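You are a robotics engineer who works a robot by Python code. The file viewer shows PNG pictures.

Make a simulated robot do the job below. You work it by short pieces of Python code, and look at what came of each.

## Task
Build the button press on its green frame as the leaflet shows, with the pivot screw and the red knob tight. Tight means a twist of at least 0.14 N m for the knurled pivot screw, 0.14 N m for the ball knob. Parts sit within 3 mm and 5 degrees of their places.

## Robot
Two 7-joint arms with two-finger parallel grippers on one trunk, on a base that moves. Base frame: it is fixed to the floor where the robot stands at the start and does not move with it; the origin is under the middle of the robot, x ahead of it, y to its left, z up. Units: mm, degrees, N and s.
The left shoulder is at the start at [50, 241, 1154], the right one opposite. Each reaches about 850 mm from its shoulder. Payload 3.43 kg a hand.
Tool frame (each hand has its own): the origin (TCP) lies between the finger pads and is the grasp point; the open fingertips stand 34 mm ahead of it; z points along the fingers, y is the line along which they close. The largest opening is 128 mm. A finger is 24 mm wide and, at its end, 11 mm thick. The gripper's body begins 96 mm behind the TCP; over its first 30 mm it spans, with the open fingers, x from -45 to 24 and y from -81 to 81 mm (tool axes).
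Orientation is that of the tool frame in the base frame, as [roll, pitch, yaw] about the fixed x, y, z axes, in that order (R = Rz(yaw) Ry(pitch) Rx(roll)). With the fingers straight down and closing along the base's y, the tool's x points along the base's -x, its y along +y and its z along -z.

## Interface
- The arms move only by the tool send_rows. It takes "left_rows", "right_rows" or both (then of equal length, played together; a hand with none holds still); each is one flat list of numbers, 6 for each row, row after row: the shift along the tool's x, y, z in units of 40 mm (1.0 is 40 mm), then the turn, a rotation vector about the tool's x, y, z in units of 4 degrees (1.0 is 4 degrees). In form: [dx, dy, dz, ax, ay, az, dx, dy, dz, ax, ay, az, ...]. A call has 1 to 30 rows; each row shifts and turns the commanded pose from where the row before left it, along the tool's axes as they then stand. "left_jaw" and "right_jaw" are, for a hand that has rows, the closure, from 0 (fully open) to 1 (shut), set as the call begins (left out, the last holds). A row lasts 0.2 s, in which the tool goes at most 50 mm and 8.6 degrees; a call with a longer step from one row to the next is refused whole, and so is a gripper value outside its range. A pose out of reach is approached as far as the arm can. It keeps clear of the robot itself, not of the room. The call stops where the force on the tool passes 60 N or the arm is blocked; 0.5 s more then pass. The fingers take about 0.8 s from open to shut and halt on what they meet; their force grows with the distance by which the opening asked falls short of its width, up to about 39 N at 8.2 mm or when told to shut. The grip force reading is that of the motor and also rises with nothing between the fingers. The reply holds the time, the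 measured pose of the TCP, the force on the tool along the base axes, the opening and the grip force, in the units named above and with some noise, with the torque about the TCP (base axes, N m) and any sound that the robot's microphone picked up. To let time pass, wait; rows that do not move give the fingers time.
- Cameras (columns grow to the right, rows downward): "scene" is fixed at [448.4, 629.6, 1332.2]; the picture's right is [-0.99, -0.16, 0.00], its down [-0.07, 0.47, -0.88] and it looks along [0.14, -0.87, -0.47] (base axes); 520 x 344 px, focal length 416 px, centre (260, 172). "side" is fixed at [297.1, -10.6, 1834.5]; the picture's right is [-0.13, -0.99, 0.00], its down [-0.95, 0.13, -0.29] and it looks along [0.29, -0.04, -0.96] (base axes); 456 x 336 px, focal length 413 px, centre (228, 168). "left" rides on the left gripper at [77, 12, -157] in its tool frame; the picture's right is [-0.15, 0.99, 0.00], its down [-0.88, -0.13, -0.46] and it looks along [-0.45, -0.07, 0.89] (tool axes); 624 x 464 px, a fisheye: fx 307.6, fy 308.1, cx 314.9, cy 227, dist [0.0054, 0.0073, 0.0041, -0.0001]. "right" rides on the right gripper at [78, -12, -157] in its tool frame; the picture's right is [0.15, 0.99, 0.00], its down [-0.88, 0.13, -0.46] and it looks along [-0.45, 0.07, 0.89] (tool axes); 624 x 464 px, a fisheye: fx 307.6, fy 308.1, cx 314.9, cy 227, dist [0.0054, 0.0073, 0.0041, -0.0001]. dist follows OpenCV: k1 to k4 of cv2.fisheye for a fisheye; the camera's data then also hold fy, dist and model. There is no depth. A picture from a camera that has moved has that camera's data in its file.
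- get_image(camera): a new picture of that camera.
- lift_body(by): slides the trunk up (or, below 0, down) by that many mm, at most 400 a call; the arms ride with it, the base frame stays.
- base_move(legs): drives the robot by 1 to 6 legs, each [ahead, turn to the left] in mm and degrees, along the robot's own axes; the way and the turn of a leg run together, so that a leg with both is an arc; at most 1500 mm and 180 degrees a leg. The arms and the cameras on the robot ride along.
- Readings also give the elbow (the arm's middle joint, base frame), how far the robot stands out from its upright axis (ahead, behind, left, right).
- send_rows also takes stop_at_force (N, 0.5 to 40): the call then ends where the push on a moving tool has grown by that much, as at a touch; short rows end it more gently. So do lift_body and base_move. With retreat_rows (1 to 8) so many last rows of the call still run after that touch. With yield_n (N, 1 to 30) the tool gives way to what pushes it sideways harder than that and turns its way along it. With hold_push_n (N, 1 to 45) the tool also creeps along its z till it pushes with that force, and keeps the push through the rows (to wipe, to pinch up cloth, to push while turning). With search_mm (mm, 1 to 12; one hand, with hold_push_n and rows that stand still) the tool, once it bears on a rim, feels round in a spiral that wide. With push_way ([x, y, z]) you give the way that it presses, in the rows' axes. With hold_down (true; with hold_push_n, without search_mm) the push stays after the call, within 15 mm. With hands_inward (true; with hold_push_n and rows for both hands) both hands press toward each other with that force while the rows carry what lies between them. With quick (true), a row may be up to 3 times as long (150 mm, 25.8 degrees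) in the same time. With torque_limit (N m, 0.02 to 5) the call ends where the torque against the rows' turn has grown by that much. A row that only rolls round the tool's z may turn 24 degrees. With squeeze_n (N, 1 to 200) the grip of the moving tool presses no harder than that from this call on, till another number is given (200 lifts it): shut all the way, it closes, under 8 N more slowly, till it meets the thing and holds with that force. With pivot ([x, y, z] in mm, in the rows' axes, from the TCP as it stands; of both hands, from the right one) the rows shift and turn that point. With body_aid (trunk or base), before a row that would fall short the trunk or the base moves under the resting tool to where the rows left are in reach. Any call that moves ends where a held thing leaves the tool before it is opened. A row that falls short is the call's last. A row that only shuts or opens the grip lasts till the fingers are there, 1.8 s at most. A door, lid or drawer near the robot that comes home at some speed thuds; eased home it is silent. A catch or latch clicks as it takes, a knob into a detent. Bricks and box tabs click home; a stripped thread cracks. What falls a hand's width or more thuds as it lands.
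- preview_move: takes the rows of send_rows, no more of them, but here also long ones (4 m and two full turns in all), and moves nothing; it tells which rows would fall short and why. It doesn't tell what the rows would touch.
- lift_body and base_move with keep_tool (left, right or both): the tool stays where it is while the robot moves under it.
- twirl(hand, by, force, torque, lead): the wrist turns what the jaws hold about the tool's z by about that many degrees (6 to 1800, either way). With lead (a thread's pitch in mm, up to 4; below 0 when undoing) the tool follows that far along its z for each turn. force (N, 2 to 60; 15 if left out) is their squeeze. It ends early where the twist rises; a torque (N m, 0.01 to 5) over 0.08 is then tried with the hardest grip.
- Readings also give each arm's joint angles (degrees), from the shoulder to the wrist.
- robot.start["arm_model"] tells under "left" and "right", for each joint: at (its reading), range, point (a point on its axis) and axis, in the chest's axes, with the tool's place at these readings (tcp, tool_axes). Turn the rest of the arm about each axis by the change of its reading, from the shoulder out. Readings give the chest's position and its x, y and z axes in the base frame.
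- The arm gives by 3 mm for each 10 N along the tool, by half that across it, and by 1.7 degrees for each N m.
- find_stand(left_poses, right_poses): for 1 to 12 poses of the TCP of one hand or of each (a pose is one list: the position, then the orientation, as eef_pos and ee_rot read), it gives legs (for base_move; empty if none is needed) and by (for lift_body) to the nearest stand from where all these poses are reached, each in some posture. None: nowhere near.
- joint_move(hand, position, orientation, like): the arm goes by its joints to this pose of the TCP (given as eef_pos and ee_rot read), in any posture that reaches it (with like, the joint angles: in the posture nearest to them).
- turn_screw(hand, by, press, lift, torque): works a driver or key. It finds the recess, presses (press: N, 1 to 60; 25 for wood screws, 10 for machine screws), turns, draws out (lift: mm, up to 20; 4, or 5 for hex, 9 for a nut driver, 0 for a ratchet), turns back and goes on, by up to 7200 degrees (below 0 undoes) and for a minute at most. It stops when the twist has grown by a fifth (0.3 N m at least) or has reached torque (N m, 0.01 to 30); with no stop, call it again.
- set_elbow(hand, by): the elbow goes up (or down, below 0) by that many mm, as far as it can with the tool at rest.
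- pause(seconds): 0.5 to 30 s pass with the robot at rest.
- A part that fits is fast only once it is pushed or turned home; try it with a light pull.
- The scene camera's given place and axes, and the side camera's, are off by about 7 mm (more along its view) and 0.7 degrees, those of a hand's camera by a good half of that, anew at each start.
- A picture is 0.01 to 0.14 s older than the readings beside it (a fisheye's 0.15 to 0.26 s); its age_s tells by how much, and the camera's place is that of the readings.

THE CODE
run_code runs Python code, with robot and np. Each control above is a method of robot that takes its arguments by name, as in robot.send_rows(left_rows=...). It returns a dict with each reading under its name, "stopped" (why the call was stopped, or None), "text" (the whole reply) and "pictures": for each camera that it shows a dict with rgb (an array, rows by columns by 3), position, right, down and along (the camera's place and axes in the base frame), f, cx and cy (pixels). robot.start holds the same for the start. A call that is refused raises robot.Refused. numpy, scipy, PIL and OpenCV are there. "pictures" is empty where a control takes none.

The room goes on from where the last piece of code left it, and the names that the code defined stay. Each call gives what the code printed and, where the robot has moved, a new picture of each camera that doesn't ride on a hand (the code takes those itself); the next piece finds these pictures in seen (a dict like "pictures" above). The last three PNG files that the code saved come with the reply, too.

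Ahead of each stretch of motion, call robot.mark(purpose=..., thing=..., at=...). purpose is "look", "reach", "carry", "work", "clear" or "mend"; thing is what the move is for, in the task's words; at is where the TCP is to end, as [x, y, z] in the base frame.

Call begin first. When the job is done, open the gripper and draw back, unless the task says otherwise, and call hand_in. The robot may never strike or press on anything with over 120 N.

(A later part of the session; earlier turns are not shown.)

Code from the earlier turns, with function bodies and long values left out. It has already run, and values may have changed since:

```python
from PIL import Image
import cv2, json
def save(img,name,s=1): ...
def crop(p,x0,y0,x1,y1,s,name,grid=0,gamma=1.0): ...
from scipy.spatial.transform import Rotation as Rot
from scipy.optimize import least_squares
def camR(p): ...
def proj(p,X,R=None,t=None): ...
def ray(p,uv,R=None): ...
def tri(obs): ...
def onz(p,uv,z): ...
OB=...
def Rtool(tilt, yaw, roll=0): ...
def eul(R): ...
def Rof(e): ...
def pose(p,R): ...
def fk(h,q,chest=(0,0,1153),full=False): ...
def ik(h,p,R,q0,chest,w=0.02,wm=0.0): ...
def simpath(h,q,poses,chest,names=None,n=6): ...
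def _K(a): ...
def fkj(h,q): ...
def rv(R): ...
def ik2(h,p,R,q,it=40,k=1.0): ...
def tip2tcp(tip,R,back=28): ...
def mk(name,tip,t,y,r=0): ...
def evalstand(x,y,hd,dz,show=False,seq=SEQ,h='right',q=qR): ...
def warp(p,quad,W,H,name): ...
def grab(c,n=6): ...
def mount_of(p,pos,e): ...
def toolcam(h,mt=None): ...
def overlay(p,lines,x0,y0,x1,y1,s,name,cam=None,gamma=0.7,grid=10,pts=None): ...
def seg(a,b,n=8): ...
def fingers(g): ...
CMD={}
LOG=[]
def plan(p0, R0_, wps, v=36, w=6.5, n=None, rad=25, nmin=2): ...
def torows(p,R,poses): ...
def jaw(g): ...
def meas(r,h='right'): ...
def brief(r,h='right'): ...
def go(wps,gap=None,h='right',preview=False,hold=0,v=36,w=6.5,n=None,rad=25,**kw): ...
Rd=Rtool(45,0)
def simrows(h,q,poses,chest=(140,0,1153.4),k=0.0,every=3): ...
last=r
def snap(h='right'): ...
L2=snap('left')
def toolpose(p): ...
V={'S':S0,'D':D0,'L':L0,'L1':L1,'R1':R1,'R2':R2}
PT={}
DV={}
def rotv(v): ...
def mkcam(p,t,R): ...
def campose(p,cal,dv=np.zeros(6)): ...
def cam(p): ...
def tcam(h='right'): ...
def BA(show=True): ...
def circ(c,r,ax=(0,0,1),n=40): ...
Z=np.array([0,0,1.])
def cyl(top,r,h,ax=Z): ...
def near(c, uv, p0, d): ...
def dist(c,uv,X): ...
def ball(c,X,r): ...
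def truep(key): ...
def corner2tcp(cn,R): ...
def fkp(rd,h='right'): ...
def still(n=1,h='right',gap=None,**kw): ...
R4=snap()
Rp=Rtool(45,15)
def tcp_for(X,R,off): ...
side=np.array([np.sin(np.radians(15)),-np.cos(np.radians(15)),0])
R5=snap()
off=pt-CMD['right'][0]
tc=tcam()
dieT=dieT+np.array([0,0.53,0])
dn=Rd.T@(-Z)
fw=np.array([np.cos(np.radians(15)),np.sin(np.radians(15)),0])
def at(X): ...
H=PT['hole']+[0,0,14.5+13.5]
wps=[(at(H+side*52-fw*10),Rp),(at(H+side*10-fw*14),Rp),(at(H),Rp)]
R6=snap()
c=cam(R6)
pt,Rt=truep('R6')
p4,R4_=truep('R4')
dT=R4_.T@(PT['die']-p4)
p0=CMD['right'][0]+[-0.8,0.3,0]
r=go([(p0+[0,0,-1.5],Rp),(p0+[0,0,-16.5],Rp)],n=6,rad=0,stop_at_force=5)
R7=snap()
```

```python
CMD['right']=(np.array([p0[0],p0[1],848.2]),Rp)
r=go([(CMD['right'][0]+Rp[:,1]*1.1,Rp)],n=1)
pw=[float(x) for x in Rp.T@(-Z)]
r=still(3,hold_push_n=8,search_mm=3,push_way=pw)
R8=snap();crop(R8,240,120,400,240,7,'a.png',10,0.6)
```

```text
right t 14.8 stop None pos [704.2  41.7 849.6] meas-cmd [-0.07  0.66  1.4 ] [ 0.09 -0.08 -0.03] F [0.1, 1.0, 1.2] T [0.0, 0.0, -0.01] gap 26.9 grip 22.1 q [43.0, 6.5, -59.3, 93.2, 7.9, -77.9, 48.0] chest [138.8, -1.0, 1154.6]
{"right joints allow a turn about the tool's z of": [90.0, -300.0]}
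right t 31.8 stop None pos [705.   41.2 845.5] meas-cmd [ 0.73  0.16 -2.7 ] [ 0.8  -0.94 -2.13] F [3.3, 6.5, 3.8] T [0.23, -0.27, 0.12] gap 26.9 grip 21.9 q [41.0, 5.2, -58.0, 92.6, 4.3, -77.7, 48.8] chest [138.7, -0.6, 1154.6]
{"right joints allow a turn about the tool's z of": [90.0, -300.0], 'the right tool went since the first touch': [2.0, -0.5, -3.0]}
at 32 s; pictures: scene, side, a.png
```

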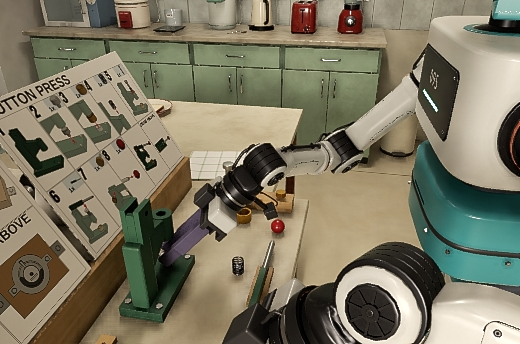

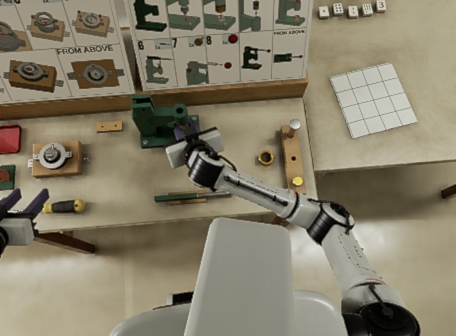

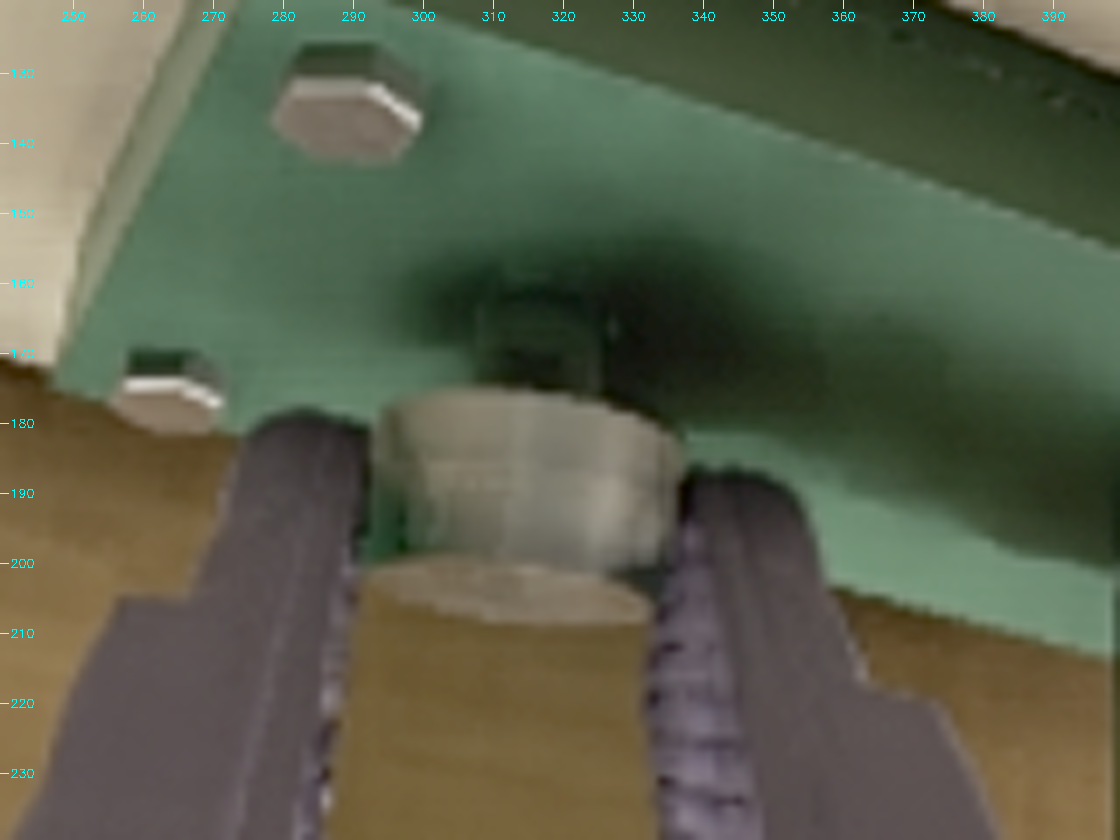

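```python
print(last['text'][-700:])
R8['wc']=0
V['R8']=R8;OB['R8']=dict(bNR=(289.2,137.4),bFR=(263.3,177.6))
crop(R8,240,90,480,280,6,'b.png',10,0.5)
ims=[]
for p in(R4,R5,R6,R7,R8):
    crop(p,285,145,345,215,5,'t.png',10,0.45);ims.append(np.array(Image.open('t.png')))
Image.fromarray(np.hstack(ims)).save('a.png')
L8=snap('left');crop(L8,90,170,190,260,12,'c.png',10,0.6)
```

```text
right_eef_pos: [705.0, 41.2, 845.5]
right_ee_rot: [179.2, 46.1, -167.7]
right_wrist_force: [3.3, 6.5, 3.8]
right_mean force: [0.67, 0.31, 6.96]
right_ft_torque: [0.23, -0.27, 0.12]
right_finger_gap: 26.9
right_grip_force: 21.9
right_joint angles: [41.0, 5.2, -58.0, 92.6, 4.3, -77.7, 48.8]
right_elbow: [402.8, -252.9, 926.3]
right joints allow a turn about the tool's z of: [90.0, -300.0]
the right tool went since the first touch: [2.0, -0.5, -3.0]
trunk travel left (down, up): [-326.0, 76.0]
robot x, y, heading: [141.1, -2.1, -0.2]
stands out: [603.0, 280.0, 606.0, 314.0]
chest position: [138.7, -0.6, 1154.6]
chest axes: [[1.0, 0.0002, 0.0002], [-0.0002, 1.0, -0.0003], [-0.0002, 0.0003, 1.0]]
at 32 s; pictures: t.png, a.png, c.png
```

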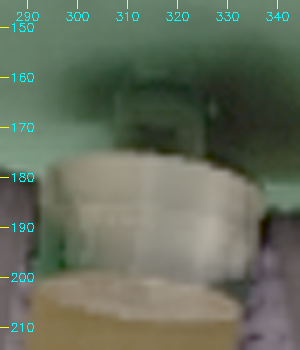

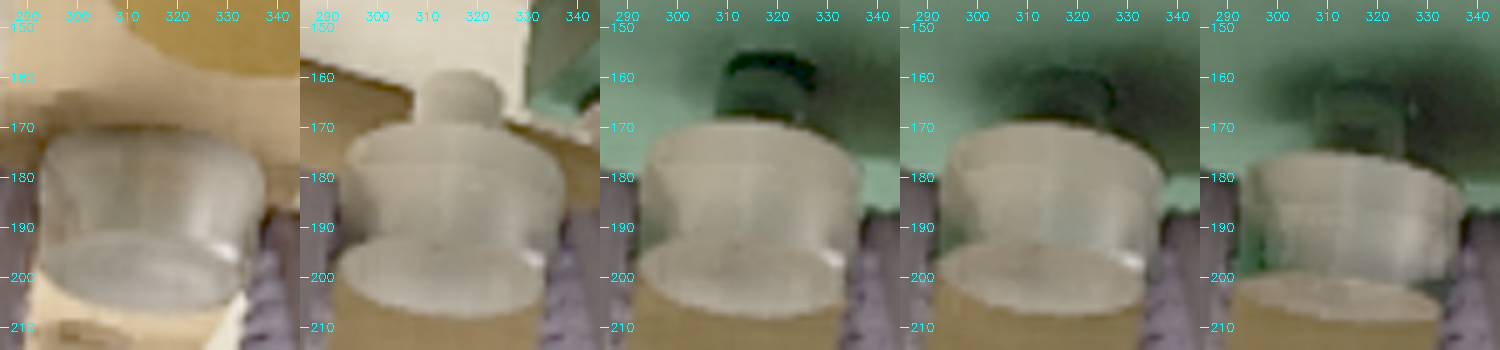

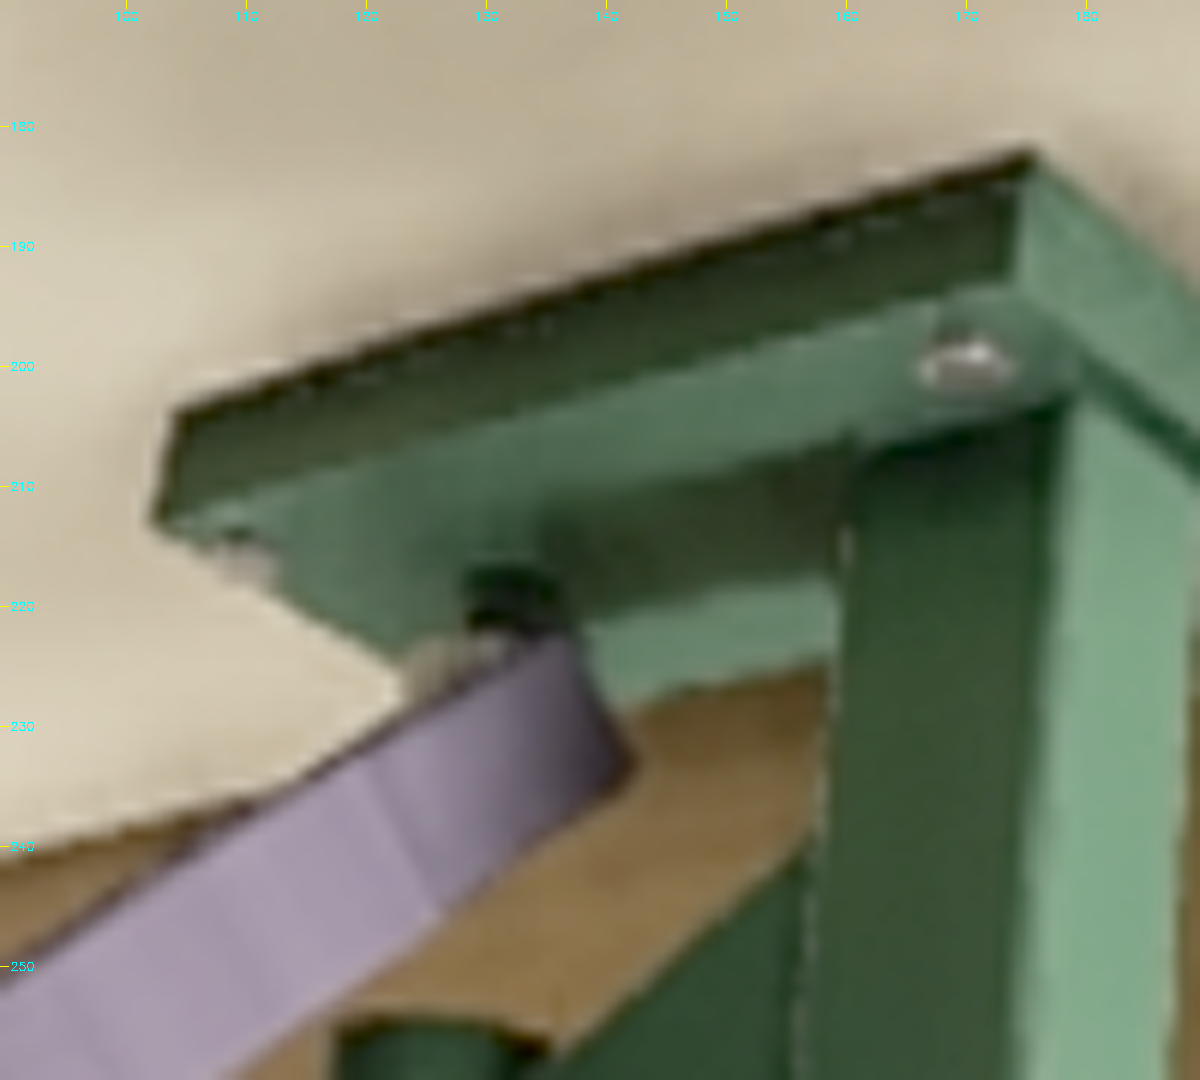

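```python
def strip(ps,box,s,name,g=0.5):
    ims=[]
    for p in ps:
        crop(p,*box,s,'/tmp/t.png',5 if s>=12 else 10,g);ims.append(np.array(Image.open('/tmp/t.png')))
    Image.fromarray(np.hstack(ims)).save(name)
strip([L2,L8],(100,200,150,240),14,'a.png',0.45)
strip([R6,R7,R8],(300,148,335,182),14,'b.png',0.33)
crop(R8,240,90,480,280,6,'c.png',10,0.5)
```

```text
at 32 s; pictures: t.png, b.png, c.png
```

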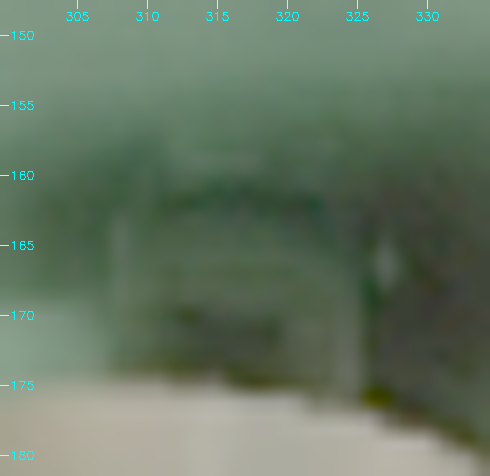

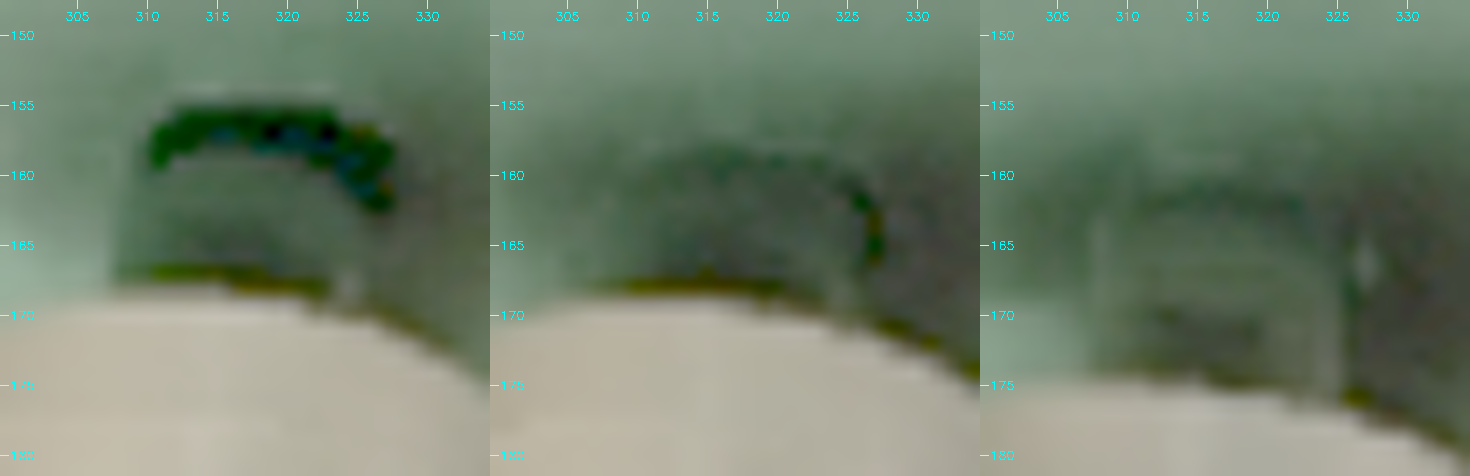

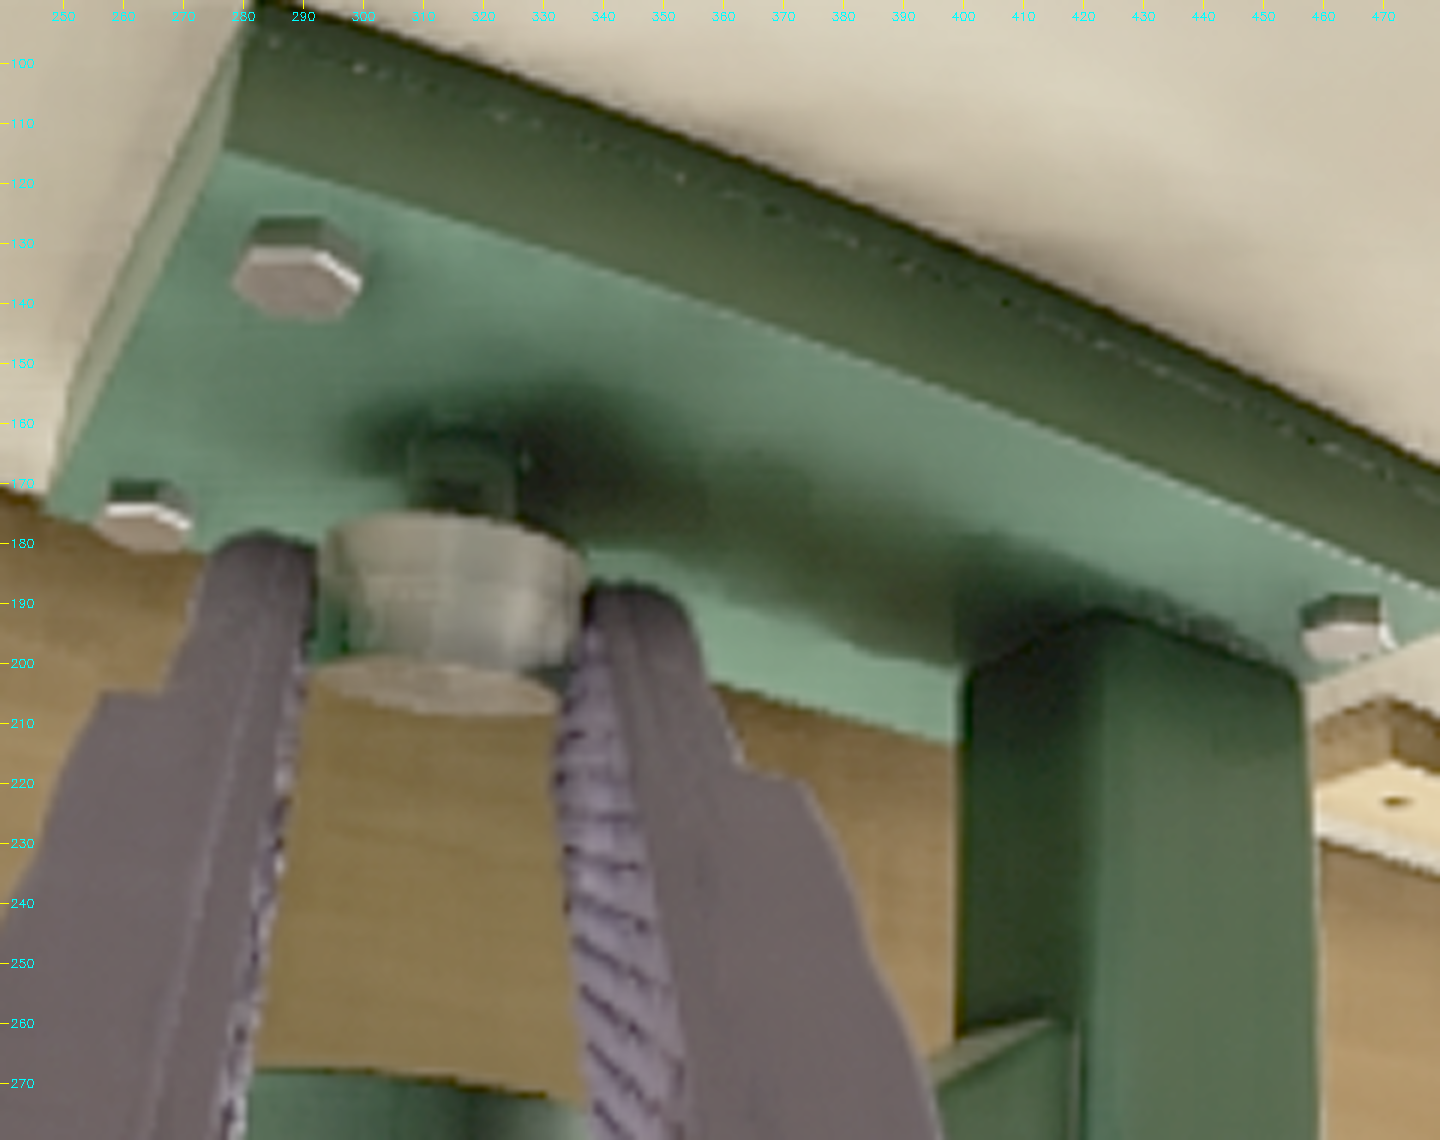

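```python
def cropim(p,x0,y0,x1,y1,s,grid=10,gamma=0.6,lines=(),cm=None):
    img=p['rgb'][y0:y1,x0:x1].astype(np.float32)/255
    c=(255*np.clip(cv2.resize(img,None,fx=s,fy=s,interpolation=cv2.INTER_CUBIC),0,1)**gamma).astype(np.uint8)
    for x in range((x0//grid+1)*grid,x1,grid):
        X=int((x-x0)*s); cv2.line(c,(X,0),(X,8),(255,255,0),1); cv2.putText(c,str(x),(X-12,20),0,0.4,(0,255,255),1)
    for y in range((y0//grid+1)*grid,y1,grid):
        Y=int((y-y0)*s); cv2.line(c,(0,Y),(8,Y),(255,255,0),1); cv2.putText(c,str(y),(10,Y+4),0,0.4,(0,255,255),1)
    for L in lines:
        uv=(proj(cm,np.array(L))-[x0,y0])*s-0.5
        cv2.polylines(c,[np.round(uv*16).astype(np.int32)],False,(0,255,255),1,cv2.LINE_AA,4)
    return c
def put(name,*ims):
    H=max(i.shape[0] for i in ims); Image.fromarray(np.hstack([np.pad(i,((0,H-i.shape[0]),(0,4),(0,0))) for i in ims])).save(name)
OB['R8']=dict(bNR=(289.2,137.2),bFR=(263.6,177.6),cNR=(276.8,114.5),bNL=(464.2,196.3))
R7['wc']=0;V['R7']=R7;OB['R7']=dict(bNR=(293.0,133.5),bFR=(264.8,174.3))
V['L2']=L2;OB['L2']={}
V['L8']=L8;OB['L8']=dict(cNR=(102.2,213),cNL=(174.2,193),bNL=(170,200.2),bNR=(110.2,216.3));del V['L2']
BA(False)
for k in('R6','R7','R8'): print(k,truep(k)[0],DV[k],PT['hole'])
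tc=tcam()
def dieshape(x):
    c=np.array([x[0],0,x[1]]);ax=rotv([0,x[2],0])@(Rd.T@Z);return c,ax
def ext(cc,r,ax):
    uv=proj(tc,circ(cc,r,ax,200));return uv[:,1].min(),uv[:,1].max()
for ang in(0,-5,5,10,-10):
    c_,ax=dieshape([3.86,27.5,ang]);print(ang,Rp@ax,np.round(ext(c_,13.0,ax),1),np.round(ext(c_-ax*14,13.5,ax),1),np.round(ext(c_-ax*26,5.3,ax),1))
put('a.png',cropim(L2,100,200,150,240,14,5,0.45),cropim(L8,100,200,150,240,14,5,0.45))
```

```text
R6 [706.03  40.14 851.29] [-0.38  0.21  0.44  0.05 -0.01 -0.02] [723.03  45.42 799.83]
R7 [704.34  39.43 848.81] [-0.1   0.18 -0.27  0.    0.01 -0.01] [723.03  45.42 799.83]
R8 [705.62  40.67 845.46] [ 0.08 -0.21 -0.26 -0.07  0.02  0.07] [723.03  45.42 799.83]
0 [ 0. -0.  1.] [189.8 207. ] [168.4 188.1] [158.5 166.7]
-5 [-0.08 -0.02  1.  ] [188.2 208.5] [167.9 190.4] [159.8 169. ]
5 [0.08 0.02 1.  ] [191.5 205.5] [169.2 185.9] [157.4 164.6]
10 [0.17 0.04 0.98] [193.2 204. ] [170.2 183.9] [156.7 162.8]
-10 [-0.17 -0.04  0.98] [186.6 209.9] [167.6 192.8] [161.4 171.5]
at 32 s; pictures: a.png
```

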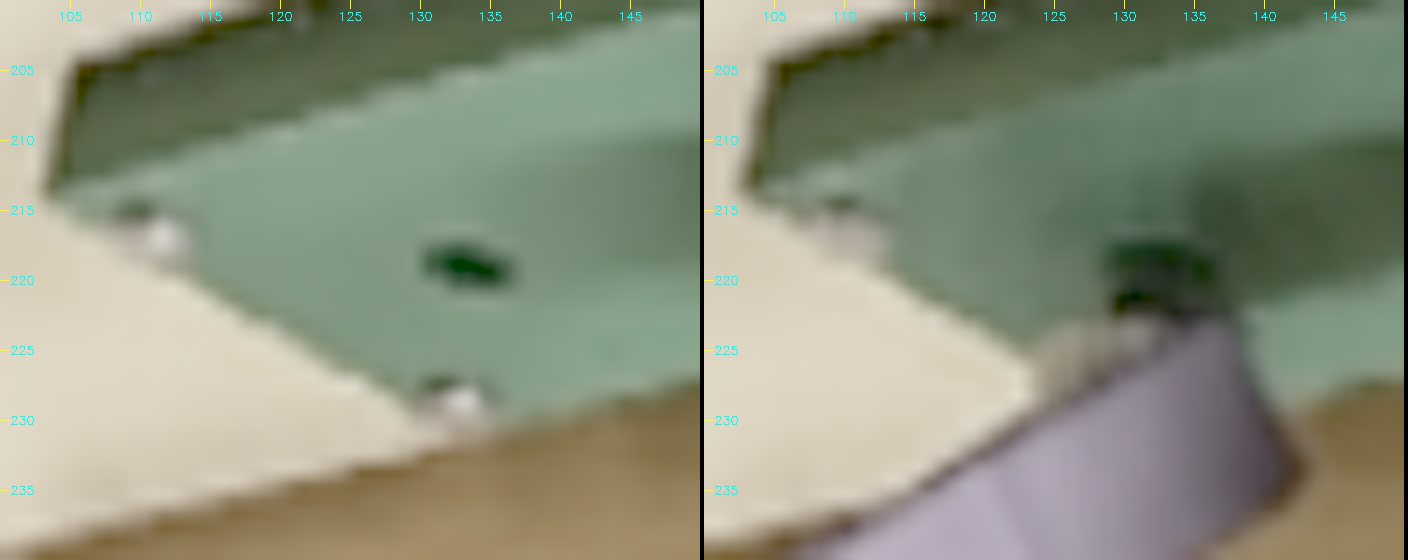

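```python
p8,R8_=truep('R8')
Rc=rotv([-0.39,0.46,-0.2])@R8_
CMD['right']=(p8-[0.45,0.97,0.6],Rc)
# die in hand now: fit top centre and tilt, top kept near its first place
def f(x):
    c_,ax=dieshape(x);a=ext(c_,13.0,ax);b=ext(c_-ax*14,13.5,ax)
    return [(a[0]-199.7)/.4,(a[1]-208.9)/.3,(b[0]-175.2)/.3,((c_-7*ax-(np.array([3.86,0,27.5])-7*Rd.T@Z))@(Rd.T@np.array([1,0,0])))/0.7]
s=least_squares(f,[3,26,10]);print(s.x,s.fun);cD,axD=dieshape(s.x);tipT=cD-26*axD
print('tip-hole',p8+R8_@tipT-PT['hole'],'corner below die bottom', (np.array([12,0,34])-(cD-14*axD))@axD)
Rq=Rtool(45+s.x[2],15);print(Rq@axD)
tgt=PT['hole']+[0,0,4.5]-Rq@tipT
robot.mark(purpose='mend',thing='lower die',at=[float(x) for x in tgt-[0,0,16]])
r=go([(CMD['right'][0]+[0,0,4],Rc),(tgt,Rq)],v=6,w=4,rad=2,hold=2)
R9=snap();R9['wc']=0;L9=snap('left');S9=grab('scene');pt,Rt=toolpose(R9)
put('a.png',cropim(R9,250,110,370,230,8,10,0.45,[circ(PT['hole'],6.3),circ(pt+Rt@tipT,5.3,Rt@axD),circ(pt+Rt@cD,13.5,Rt@axD)],cam(R9)),cropim(L9,100,195,150,245,14,5,0.45))
put('b.png',cropim(S9,145,225,205,285,14,5,0.6))
```

```text
[ 1.   25.85 10.46] [-1.99 -0.19  1.75 -0.59]
tip-hole [-4.17 -1.31  1.32] corner below die bottom 0.31997012704388
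[-0.  0.  1.]
right t 33.2 stop None pos [704.   34.9 844.2] meas-cmd [ 0.99 -5.16 -1.61] [-0.37  0.27  1.19] F [0.0, 0.1, 2.8] T [-0.02, -0.04, -0.01] gap 26.9 grip 22.4 q [36.6, 10.0, -60.6, 97.0, -4.0, -68.4, 51.0] chest [138.6, -1.0, 1154.7]
{"right joints allow a turn about the tool's z of": [70.0, -310.0]}
at 33 s; pictures: scene, side, a.png, b.png
```

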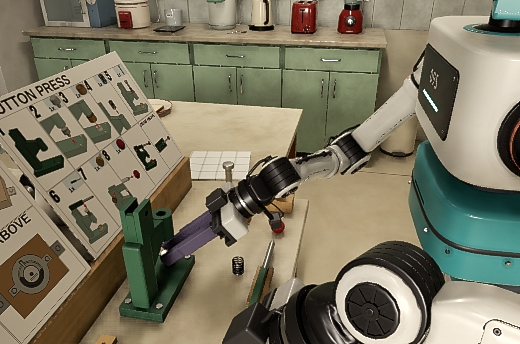

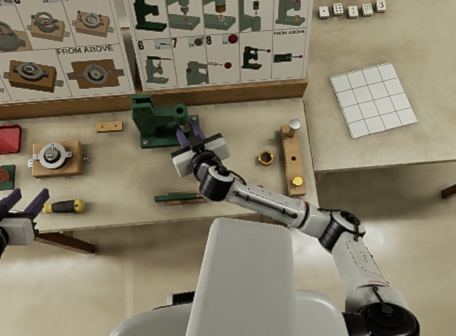

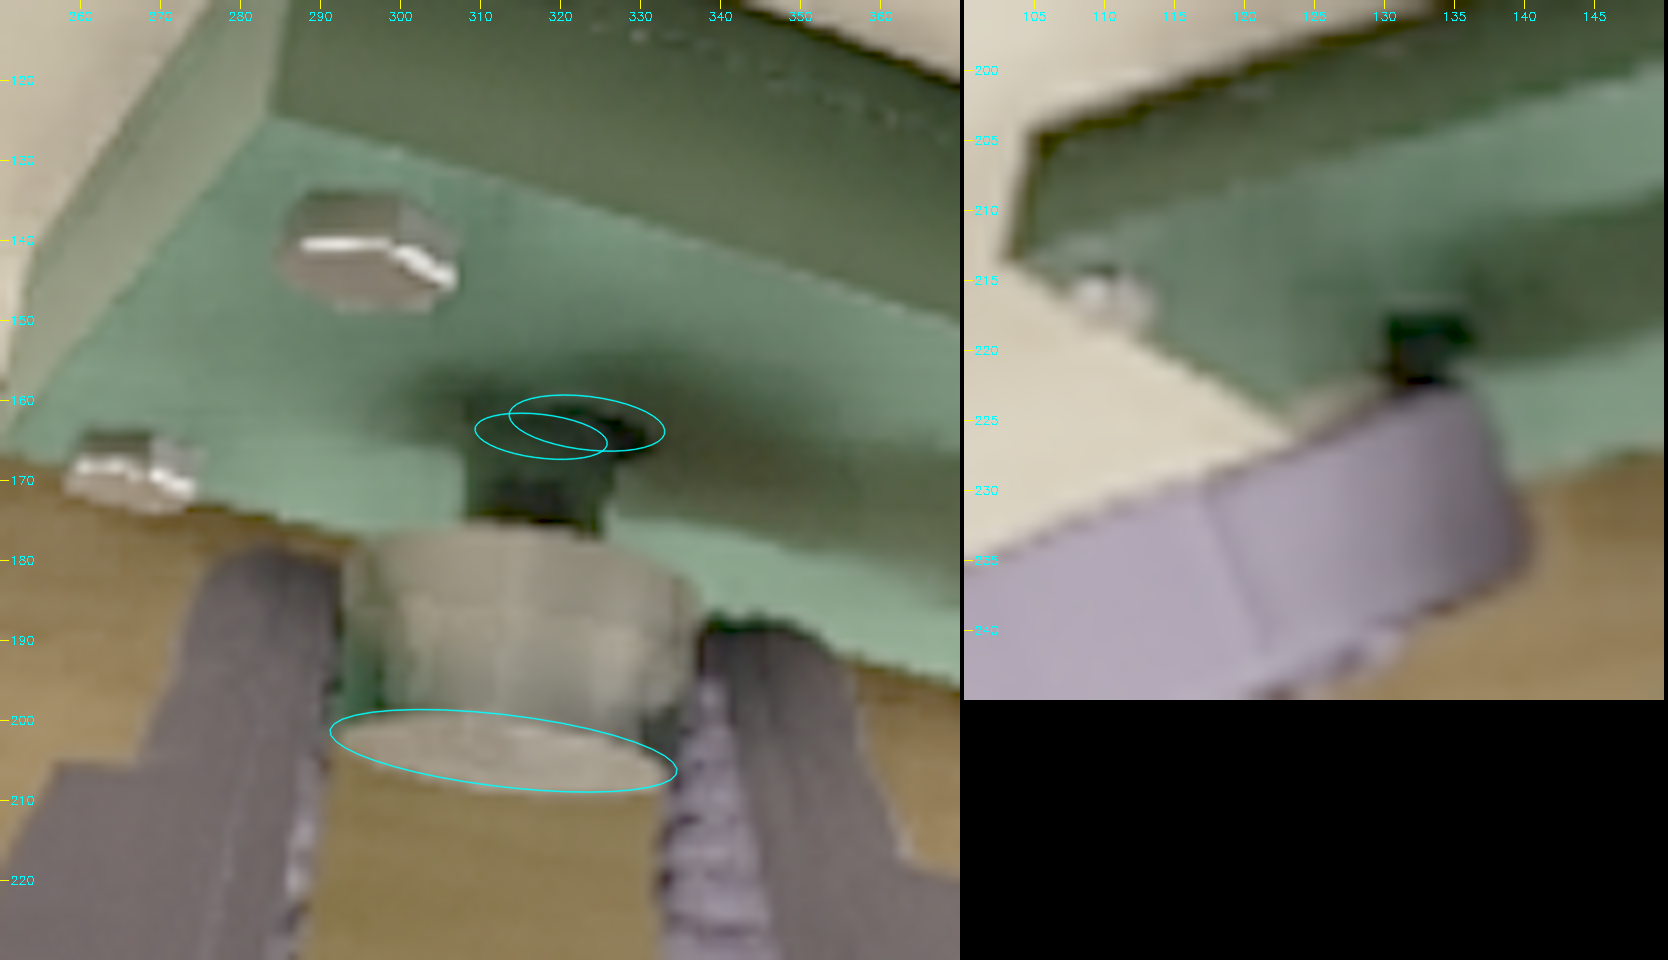

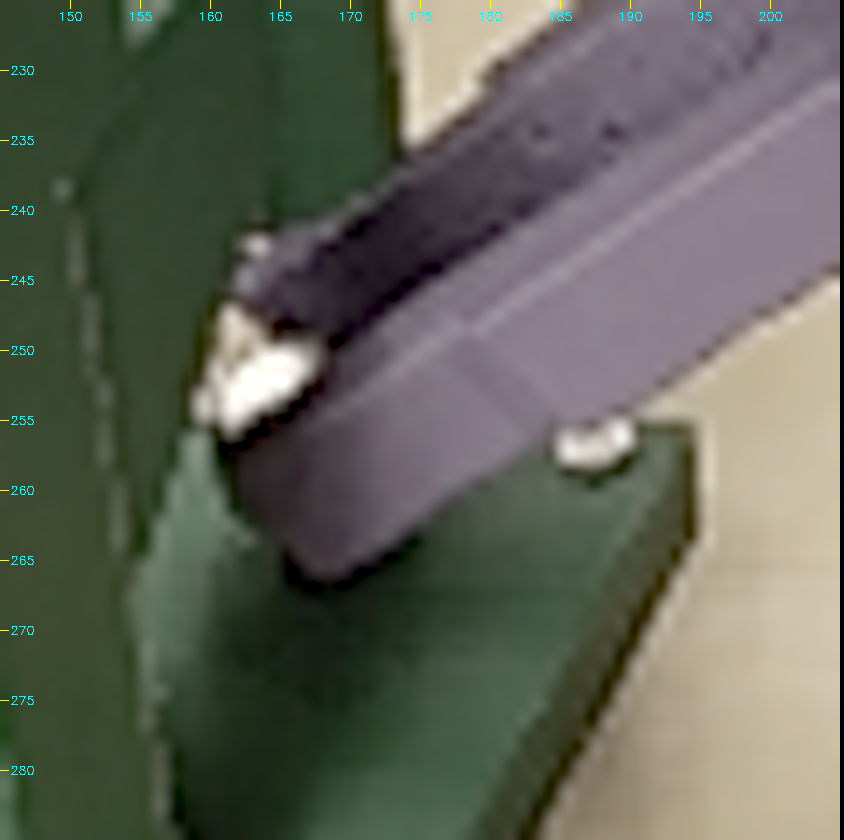

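```python
print(last['right_mean force'],[ (l[2]['time_s'],l[2].get('right_mean force')) for l in LOG])
def stretch(p,x0,y0,x1,y1,s,lo,hi,grid=5,lines=(),cm=None):
    q={'rgb':np.clip((p['rgb'].astype(np.float32)-lo)/(hi-lo)*255,0,255)}
    return cropim(q,x0,y0,x1,y1,s,grid,0.7,lines,cm)
R9b=grab('right',20);L9b=grab('left',20)
put('a.png',stretch(R9b,298,148,342,185,20,0,70),stretch(L9b,120,208,145,232,28,0,90))
crop(R9,240,90,490,280,6,'c.png',10,0.5)
```

```text
[-0.42, 0.2, 1.81] [(6.1, None), (11.0, [0.71, 0.04, -0.7]), (12.9, [0.27, 0.06, -0.68]), (14.2, None), (14.8, None), (33.2, [-0.42, 0.2, 1.81])]
at 33 s; pictures: a.png, c.png
```

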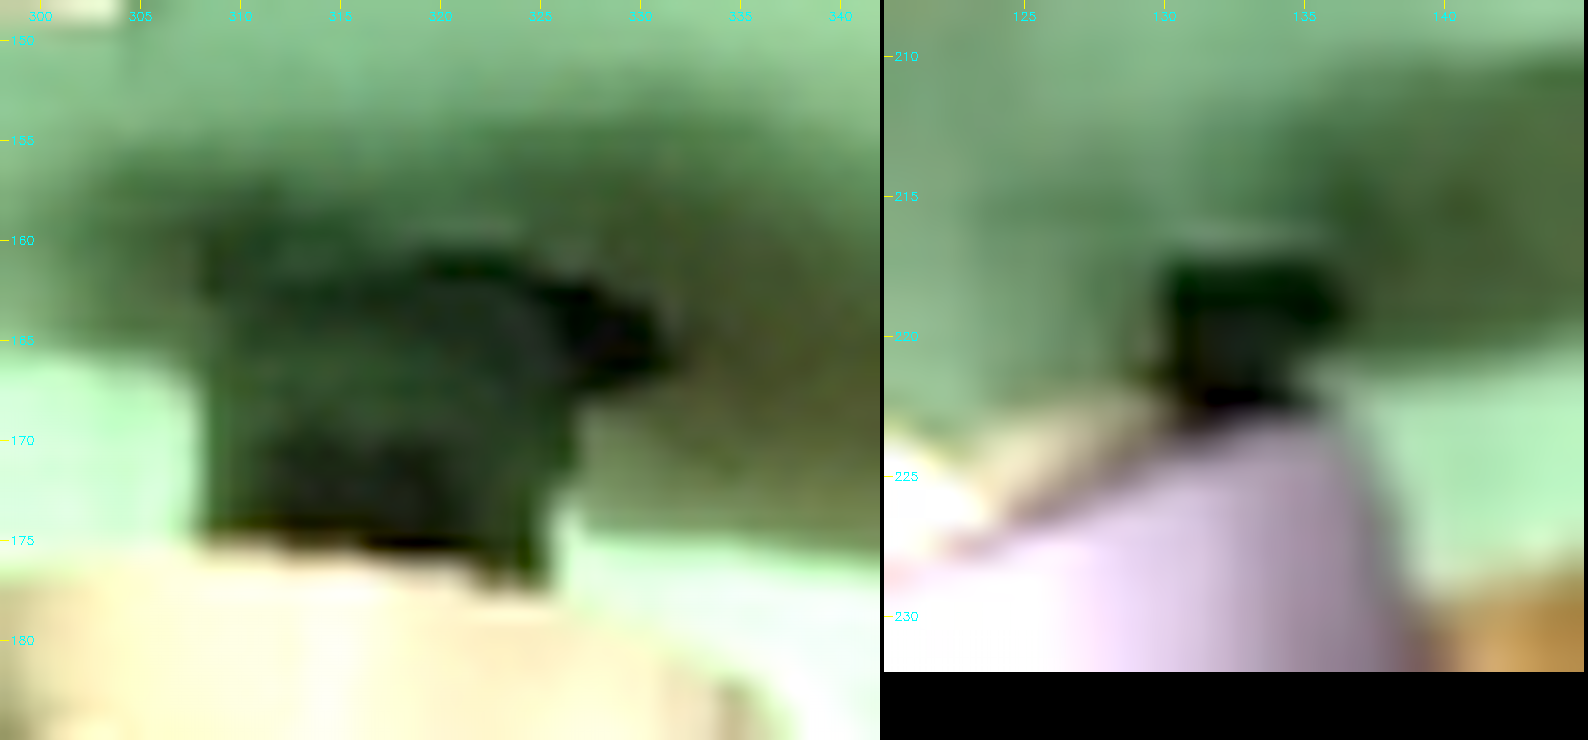

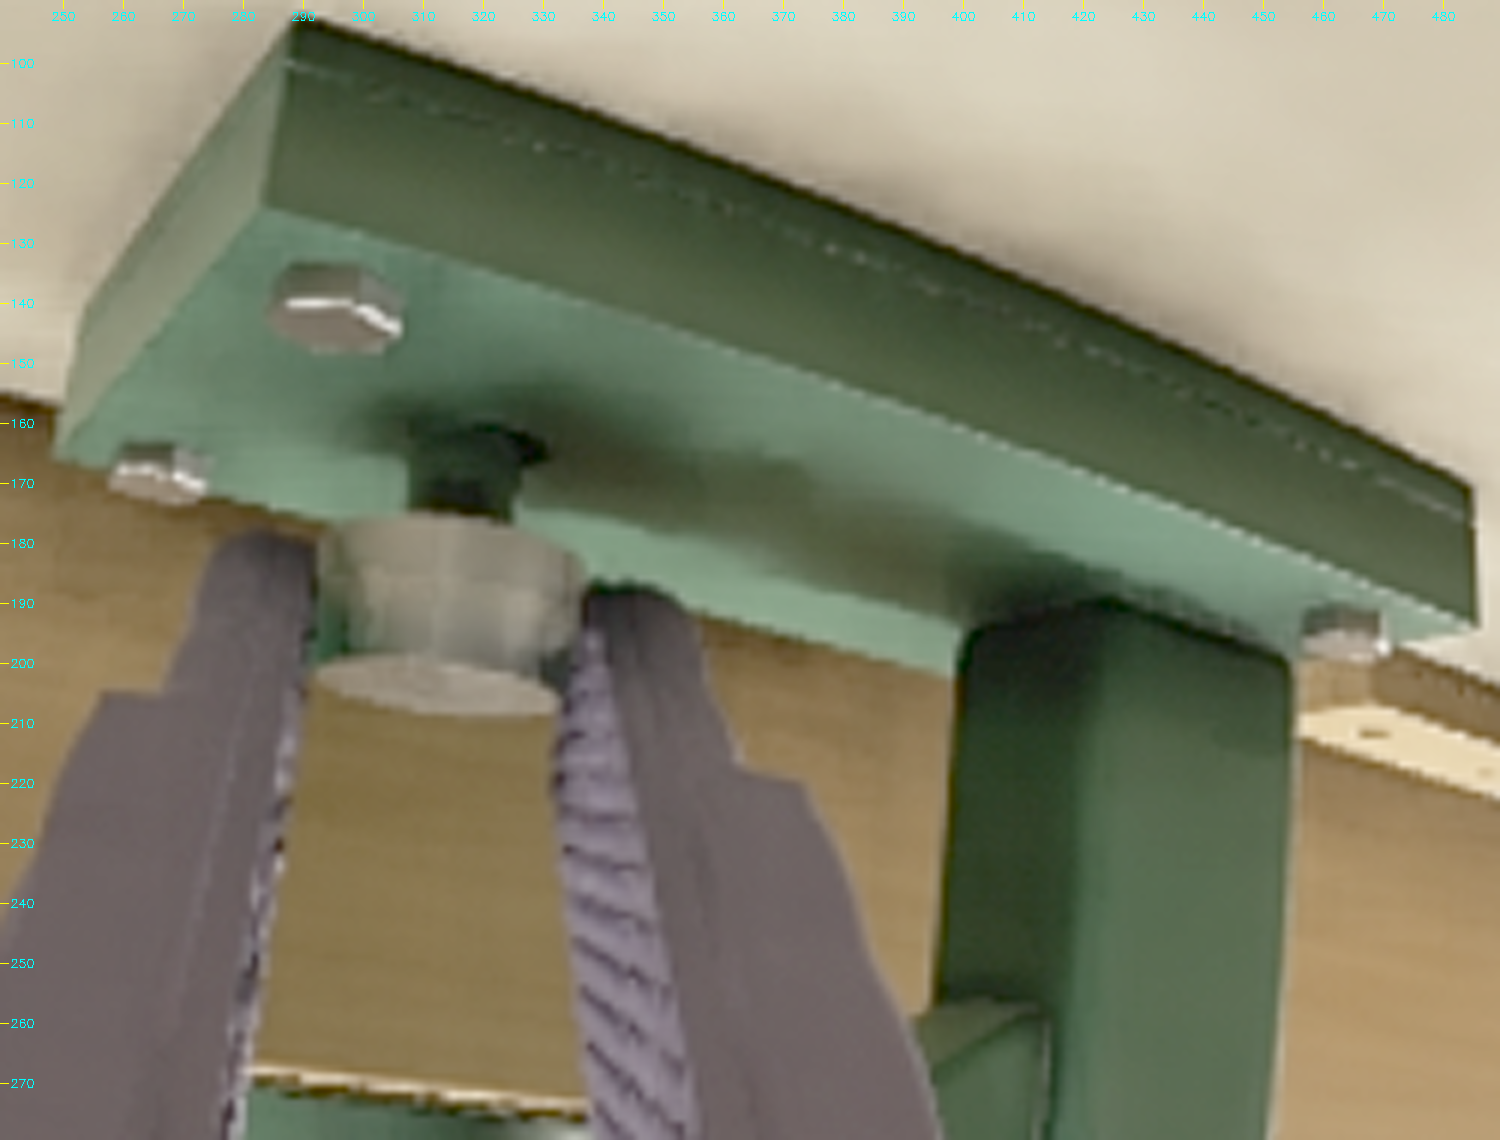

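```python
def gray(p): return p['rgb'].astype(np.float32).mean(2)
def register(a,b,box):
    x0,y0,x1,y1=box;A=gray(a)[y0:y1,x0:x1];B=gray(b)[y0:y1,x0:x1];W=np.eye(2,3,dtype=np.float32)
    cc,W=cv2.findTransformECC(A,B,W,cv2.MOTION_TRANSLATION,(3,200,1e-6),None,1);return W[:,2]
for bx in((98,195,125,218),(130,178,200,205),(160,195,200,260)): print(register(L2,L9b,bx))
np.set_printoptions(precision=0,linewidth=200)
print(gray(L2)[215:224,127:140]);print(gray(L9b)[215:226,127:140])
print(gray(R9b)[157:178,305:335])
np.set_printoptions(precision=2)
V['R9']=R9;OB['R9']=dict(bNR=(295.3,144.2),bFR=(265.8,170.3),cNR=(283.2,124),bNL=(464,197.3),cNL=(485.8,194.3));BA(False)
for k in('R6','R7','R8','R9'): print(k,truep(k)[0],DV[k],PT['hole'],proj(cam(V[k]),PT['hole']))
print(proj(cam(L8),PT['hole']),proj(cam(L8),PT['hole']+[1,0,0]),proj(cam(L8),PT['hole']+[0,1,0]))
pt,Rt=truep('R9');print(pt+Rt@tipT-PT['hole'])
```

```text
[-0.08 -0.55]
[-0.86 -0.31]
[-0.28 -0.41]
[[68. 67. 67. 68. 69. 68. 67. 64. 60. 59. 57. 56. 55.]
 [67. 66. 67. 69. 72. 72. 71. 67. 62. 60. 57. 56. 56.]
 [66. 65. 66. 49. 41. 32. 33. 45. 59. 62. 59. 57. 56.]
 [65. 65. 65. 28. 15.  6.  8. 16. 27. 40. 57. 58. 56.]
 [64. 65. 65. 36. 24.  8.  6.  3.  8. 30. 55. 60. 59.]
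 [64. 65. 66. 66. 57. 34. 31. 26. 28. 42. 58. 62. 61.]
 [64. 64. 65. 67. 69. 69. 72. 72. 69. 67. 65. 64. 64.]
 [65. 65. 65. 66. 68. 69. 70. 71. 71. 69. 68. 69. 70.]
 [65. 65. 65. 66. 67. 68. 69. 68. 68. 69. 69. 70. 72.]]
[[24. 24. 26. 28. 26. 23. 19. 16. 13. 10. 11. 14. 14.]
 [26. 25. 26. 27. 29. 27. 24. 19. 16. 11. 11. 12. 14.]
 [24. 22. 20.  9.  9.  8.  6.  5.  7. 10. 11. 12. 14.]
 [23. 21. 15.  2.  1.  1.  1.  1.  1.  7. 12. 14. 15.]
 [25. 20. 16.  2.  2.  3.  3.  2.  1.  6. 12. 14. 15.]
 [28. 19. 18.  3.  3.  4.  4.  6. 11. 16. 18. 19. 20.]
 [29. 21. 10.  2.  1.  2.  3. 11. 26. 33. 33. 35. 38.]
 [40. 37. 26.  9.  1.  2.  4.  8. 20. 37. 50. 54. 56.]
 [47. 34. 26. 16. 14. 23. 31. 33. 36. 40. 49. 61. 62.]
 [40. 31. 35. 38. 40. 44. 47. 46. 44. 39. 45. 59. 63.]
 [43. 45. 55. 62. 61. 56. 52. 47. 44. 39. 39. 52. 62.]]
[[14. 14. 14. 13. 13. 12. 11. 13. 15. 15. 15. 15. 15. 15. 15. 15. 13. 13. 12. 11. 11. 11. 11. 10. 10. 11. 12. 12. 13. 14.]
 [14. 14. 12. 11. 10.  9.  9. 11. 12. 11. 11. 12. 13. 13. 14. 14. 14. 14. 13. 11. 11. 11. 11. 10. 10.  9. 10. 10. 10. 12.]
 [12. 11.  9.  8.  7.  7.  6.  7.  8.  8.  9. 11. 12. 14. 14. 15. 15. 15. 14. 11. 10. 10. 10.  9.  9.  9.  9.  9. 10. 11.]
 [12. 11. 10.  6.  6.  6.  6.  8.  8.  8.  7.  8.  9.  9.  7.  7.  7.  7.  8.  8. 11. 12. 11.  8.  9.  9.  9.  9.  9. 10.]
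 [13. 12. 11.  6.  6.  6.  7.  8.  8.  7.  6.  6.  6.  5.  3.  1.  2.  1.  2.  5.  7. 10.  8.  9.  8.  8.  9.  8.  9. 10.]
 [14. 13. 11.  6.  6.  6.  6.  5.  5.  4.  4.  3.  3.  3.  4.  4.  4.  4.  3.  2.  1.  1.  1.  5.  7.  8. 10.  9.  9.  9.]
 [16. 15. 14. 11.  9.  7.  6.  5.  5.  4.  4.  4.  4.  4.  4.  4.  4.  4.  5.  4.  2.  0.  0.  1.  2.  4. 10.  8.  9. 10.]
 [16. 16. 15. 13.  9.  7.  6.  6.  6.  6.  6.  6.  5.  5.  4.  4.  4.  4.  5.  5.  3.  0.  0.  1.  0.  1.  7.  7.  7.  9.]
 [23. 20. 16. 13. 10.  8.  8.  8.  8.  8.  8.  7.  6.  6.  6.  5.  5.  4.  4.  5.  4.  1.  1.  1.  1.  1.  4.  6.  8.  8.]
 [37. 30. 21. 12. 10. 10. 10.  9.  9.  9.  9.  8.  8.  7.  7.  6.  5.  4.  4.  5.  5.  3.  1.  0.  0.  1.  4.  7.  9.  9.]
 [50. 44. 33. 15. 11.  9.  9.  8.  9.  9.  8.  8.  7.  6.  6.  6.  6.  6.  5.  5.  4.  2.  2.  3.  5.  8. 10. 10. 11. 10.]
 [54. 52. 43. 17. 12. 11. 10.  8.  7.  7.  8.  9.  8.  7.  7.  7.  6.  6.  5.  5.  4.  5. 12. 12. 12. 11. 11. 12. 12. 12.]
 [58. 57. 48. 19. 12. 11.  9.  7.  5.  6.  7.  8.  7.  6.  7.  7.  7.  6.  6.  6.  5.  7. 18. 18. 17. 14. 12. 13. 13. 13.]
 [62. 59. 47. 19. 12.  8.  6.  4.  4.  3.  5.  5.  3.  3.  3.  5.  6.  6.  6.  7.  6.  7. 19. 20. 19. 18. 15. 13. 13. 14.]
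 [63. 60. 49. 19. 11.  8.  6.  4.  3.  3.  3.  3.  3.  2.  2.  4.  6.  6.  8.  8.  8. 11. 21. 22. 21. 20. 18. 17. 16. 14.]
 [65. 61. 48. 19. 11.  8.  5.  4.  4.  3.  4.  4.  3.  3.  2.  3.  5.  6.  7.  8. 14. 23. 26. 25. 23. 22. 21. 21. 20. 20.]
 [65. 58. 43. 17. 10.  6.  4.  3.  3.  3.  3.  3.  3.  3.  2.  2.  4.  6.  6.  8. 22. 38. 32. 28. 27. 26. 25. 25. 25. 24.]
 [65. 57. 40. 18. 13.  9.  7.  4.  3.  3.  3.  2.  2.  2.  2.  3.  4.  6.  6.  8. 28. 52. 40. 35. 33. 33. 31. 31. 31. 30.]
 [70. 67. 57. 42. 39. 38. 34. 21. 17. 18. 18.  8.  4.  3.  3.  3.  4.  4.  6.  6. 27. 56. 60. 57. 54. 52. 51. 51. 51. 50.]
 [69. 70. 70. 66. 66. 65. 64. 57. 57. 58. 58. 52. 44. 38. 36. 36. 24. 12. 13.  9. 28. 59. 67. 66. 65. 65. 65. 65. 67. 67.]
 [69. 73. 75. 78. 79. 79. 78. 77. 78. 80. 80. 77. 68. 61. 59. 58. 46. 32. 35. 29. 40. 61. 65. 68. 69. 69. 72. 73. 74. 75.]]
R6 [706.17  39.94 851.44] [-0.23  0.01  0.59  0.04 -0.01 -0.01] [722.96  45.16 800.09] [[318.77 159.21]]
R7 [704.48  39.29 848.97] [ 0.04  0.03 -0.11  0.    0.01 -0.01] [722.96  45.16 800.09] [[318.59 163.76]]
R8 [705.76  40.46 845.63] [ 0.22 -0.43 -0.09 -0.08  0.02  0.08] [722.96  45.16 800.09] [[317.61 166.  ]]
R9 [702.49  36.97 842.76] [-0.68  0.88 -0.74  0.04  0.   -0.02] [722.96  45.16 800.09] [[321.16 164.27]]
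[[132.89 218.13]] [[133.28 218.34]] [[133.28 218.01]]
[-0.73 -2.63  1.08]
at 33 s; pictures: none, as the robot has not moved
```

```python
pt,Rt=truep('R9');CMD['right']=(pt-[0,0,1.2],Rt)
lat=-side
def sync_line(r,a,b,h='right',back=0):
    # after a stop on the way from a to b: the aim lies on that line
    p=meas(r,h)[0];d=(b-a)/np.linalg.norm(b-a);CMD[h]=(a+d*((p-a)@d+back),CMD[h][1])
a=CMD['right'][0]+lat*2.55-fw*1.3+[0,0,3]
r=go([(CMD['right'][0]+[0,0,3],Rt),(a,Rt)],n=2,rad=0,hold=1)
b=a-[0,0,15]
r=go([(b,Rt)],n=6,stop_at_force=3)
if r['stopped']: sync_line(r,a,b)
print('sank',a[2]-CMD['right'][0][2])
R10=snap();L10=snap('left')
put('a.png',cropim(R10,250,110,370,230,8,10,0.45),cropim(L10,100,195,150,245,14,5,0.45))
```

```text
right t 34.0 stop None pos [699.6  38.5 844.3] meas-cmd [-0.98 -0.6  -0.26] [-0.02  0.35  0.19] F [-0.4, 0.3, -1.6] T [0.02, 0.02, 0.0] gap 26.9 grip 22.1 q [36.6, 9.6, -60.7, 97.4, -4.0, -69.1, 50.9] chest [138.9, -1.0, 1154.6]
{"right joints allow a turn about the tool's z of": [70.0, -310.0]}
right t 35.3 stop stopped in row 4 (right hand): the force on the tool changed by as much as was asked; the commanded pose now lies on the row's line, as far along as the tool got pos [700.6  38.8 843.8] meas-cmd [ 0.02 -0.3  14.24] [-0.02  0.15  0.11] F [0.2, 0.5, 0.9] T [-0.01, 0.0, 0.02] gap 26.9 grip 22.1 q [36.4, 9.6, -60.6, 97.2, -4.2, -68.9, 50.9] chest [138.7, -1.0, 1154.6]
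{"right joints allow a turn about the tool's z of": [70.0, -310.0], 'stopped in row 4 (right hand)': "the force on the tool changed by as much as was asked; the commanded pose now lies on the row's line, as far along as the tool got"}
sank 0.7645673495335359
at 35 s; pictures: scene, side, a.png
```

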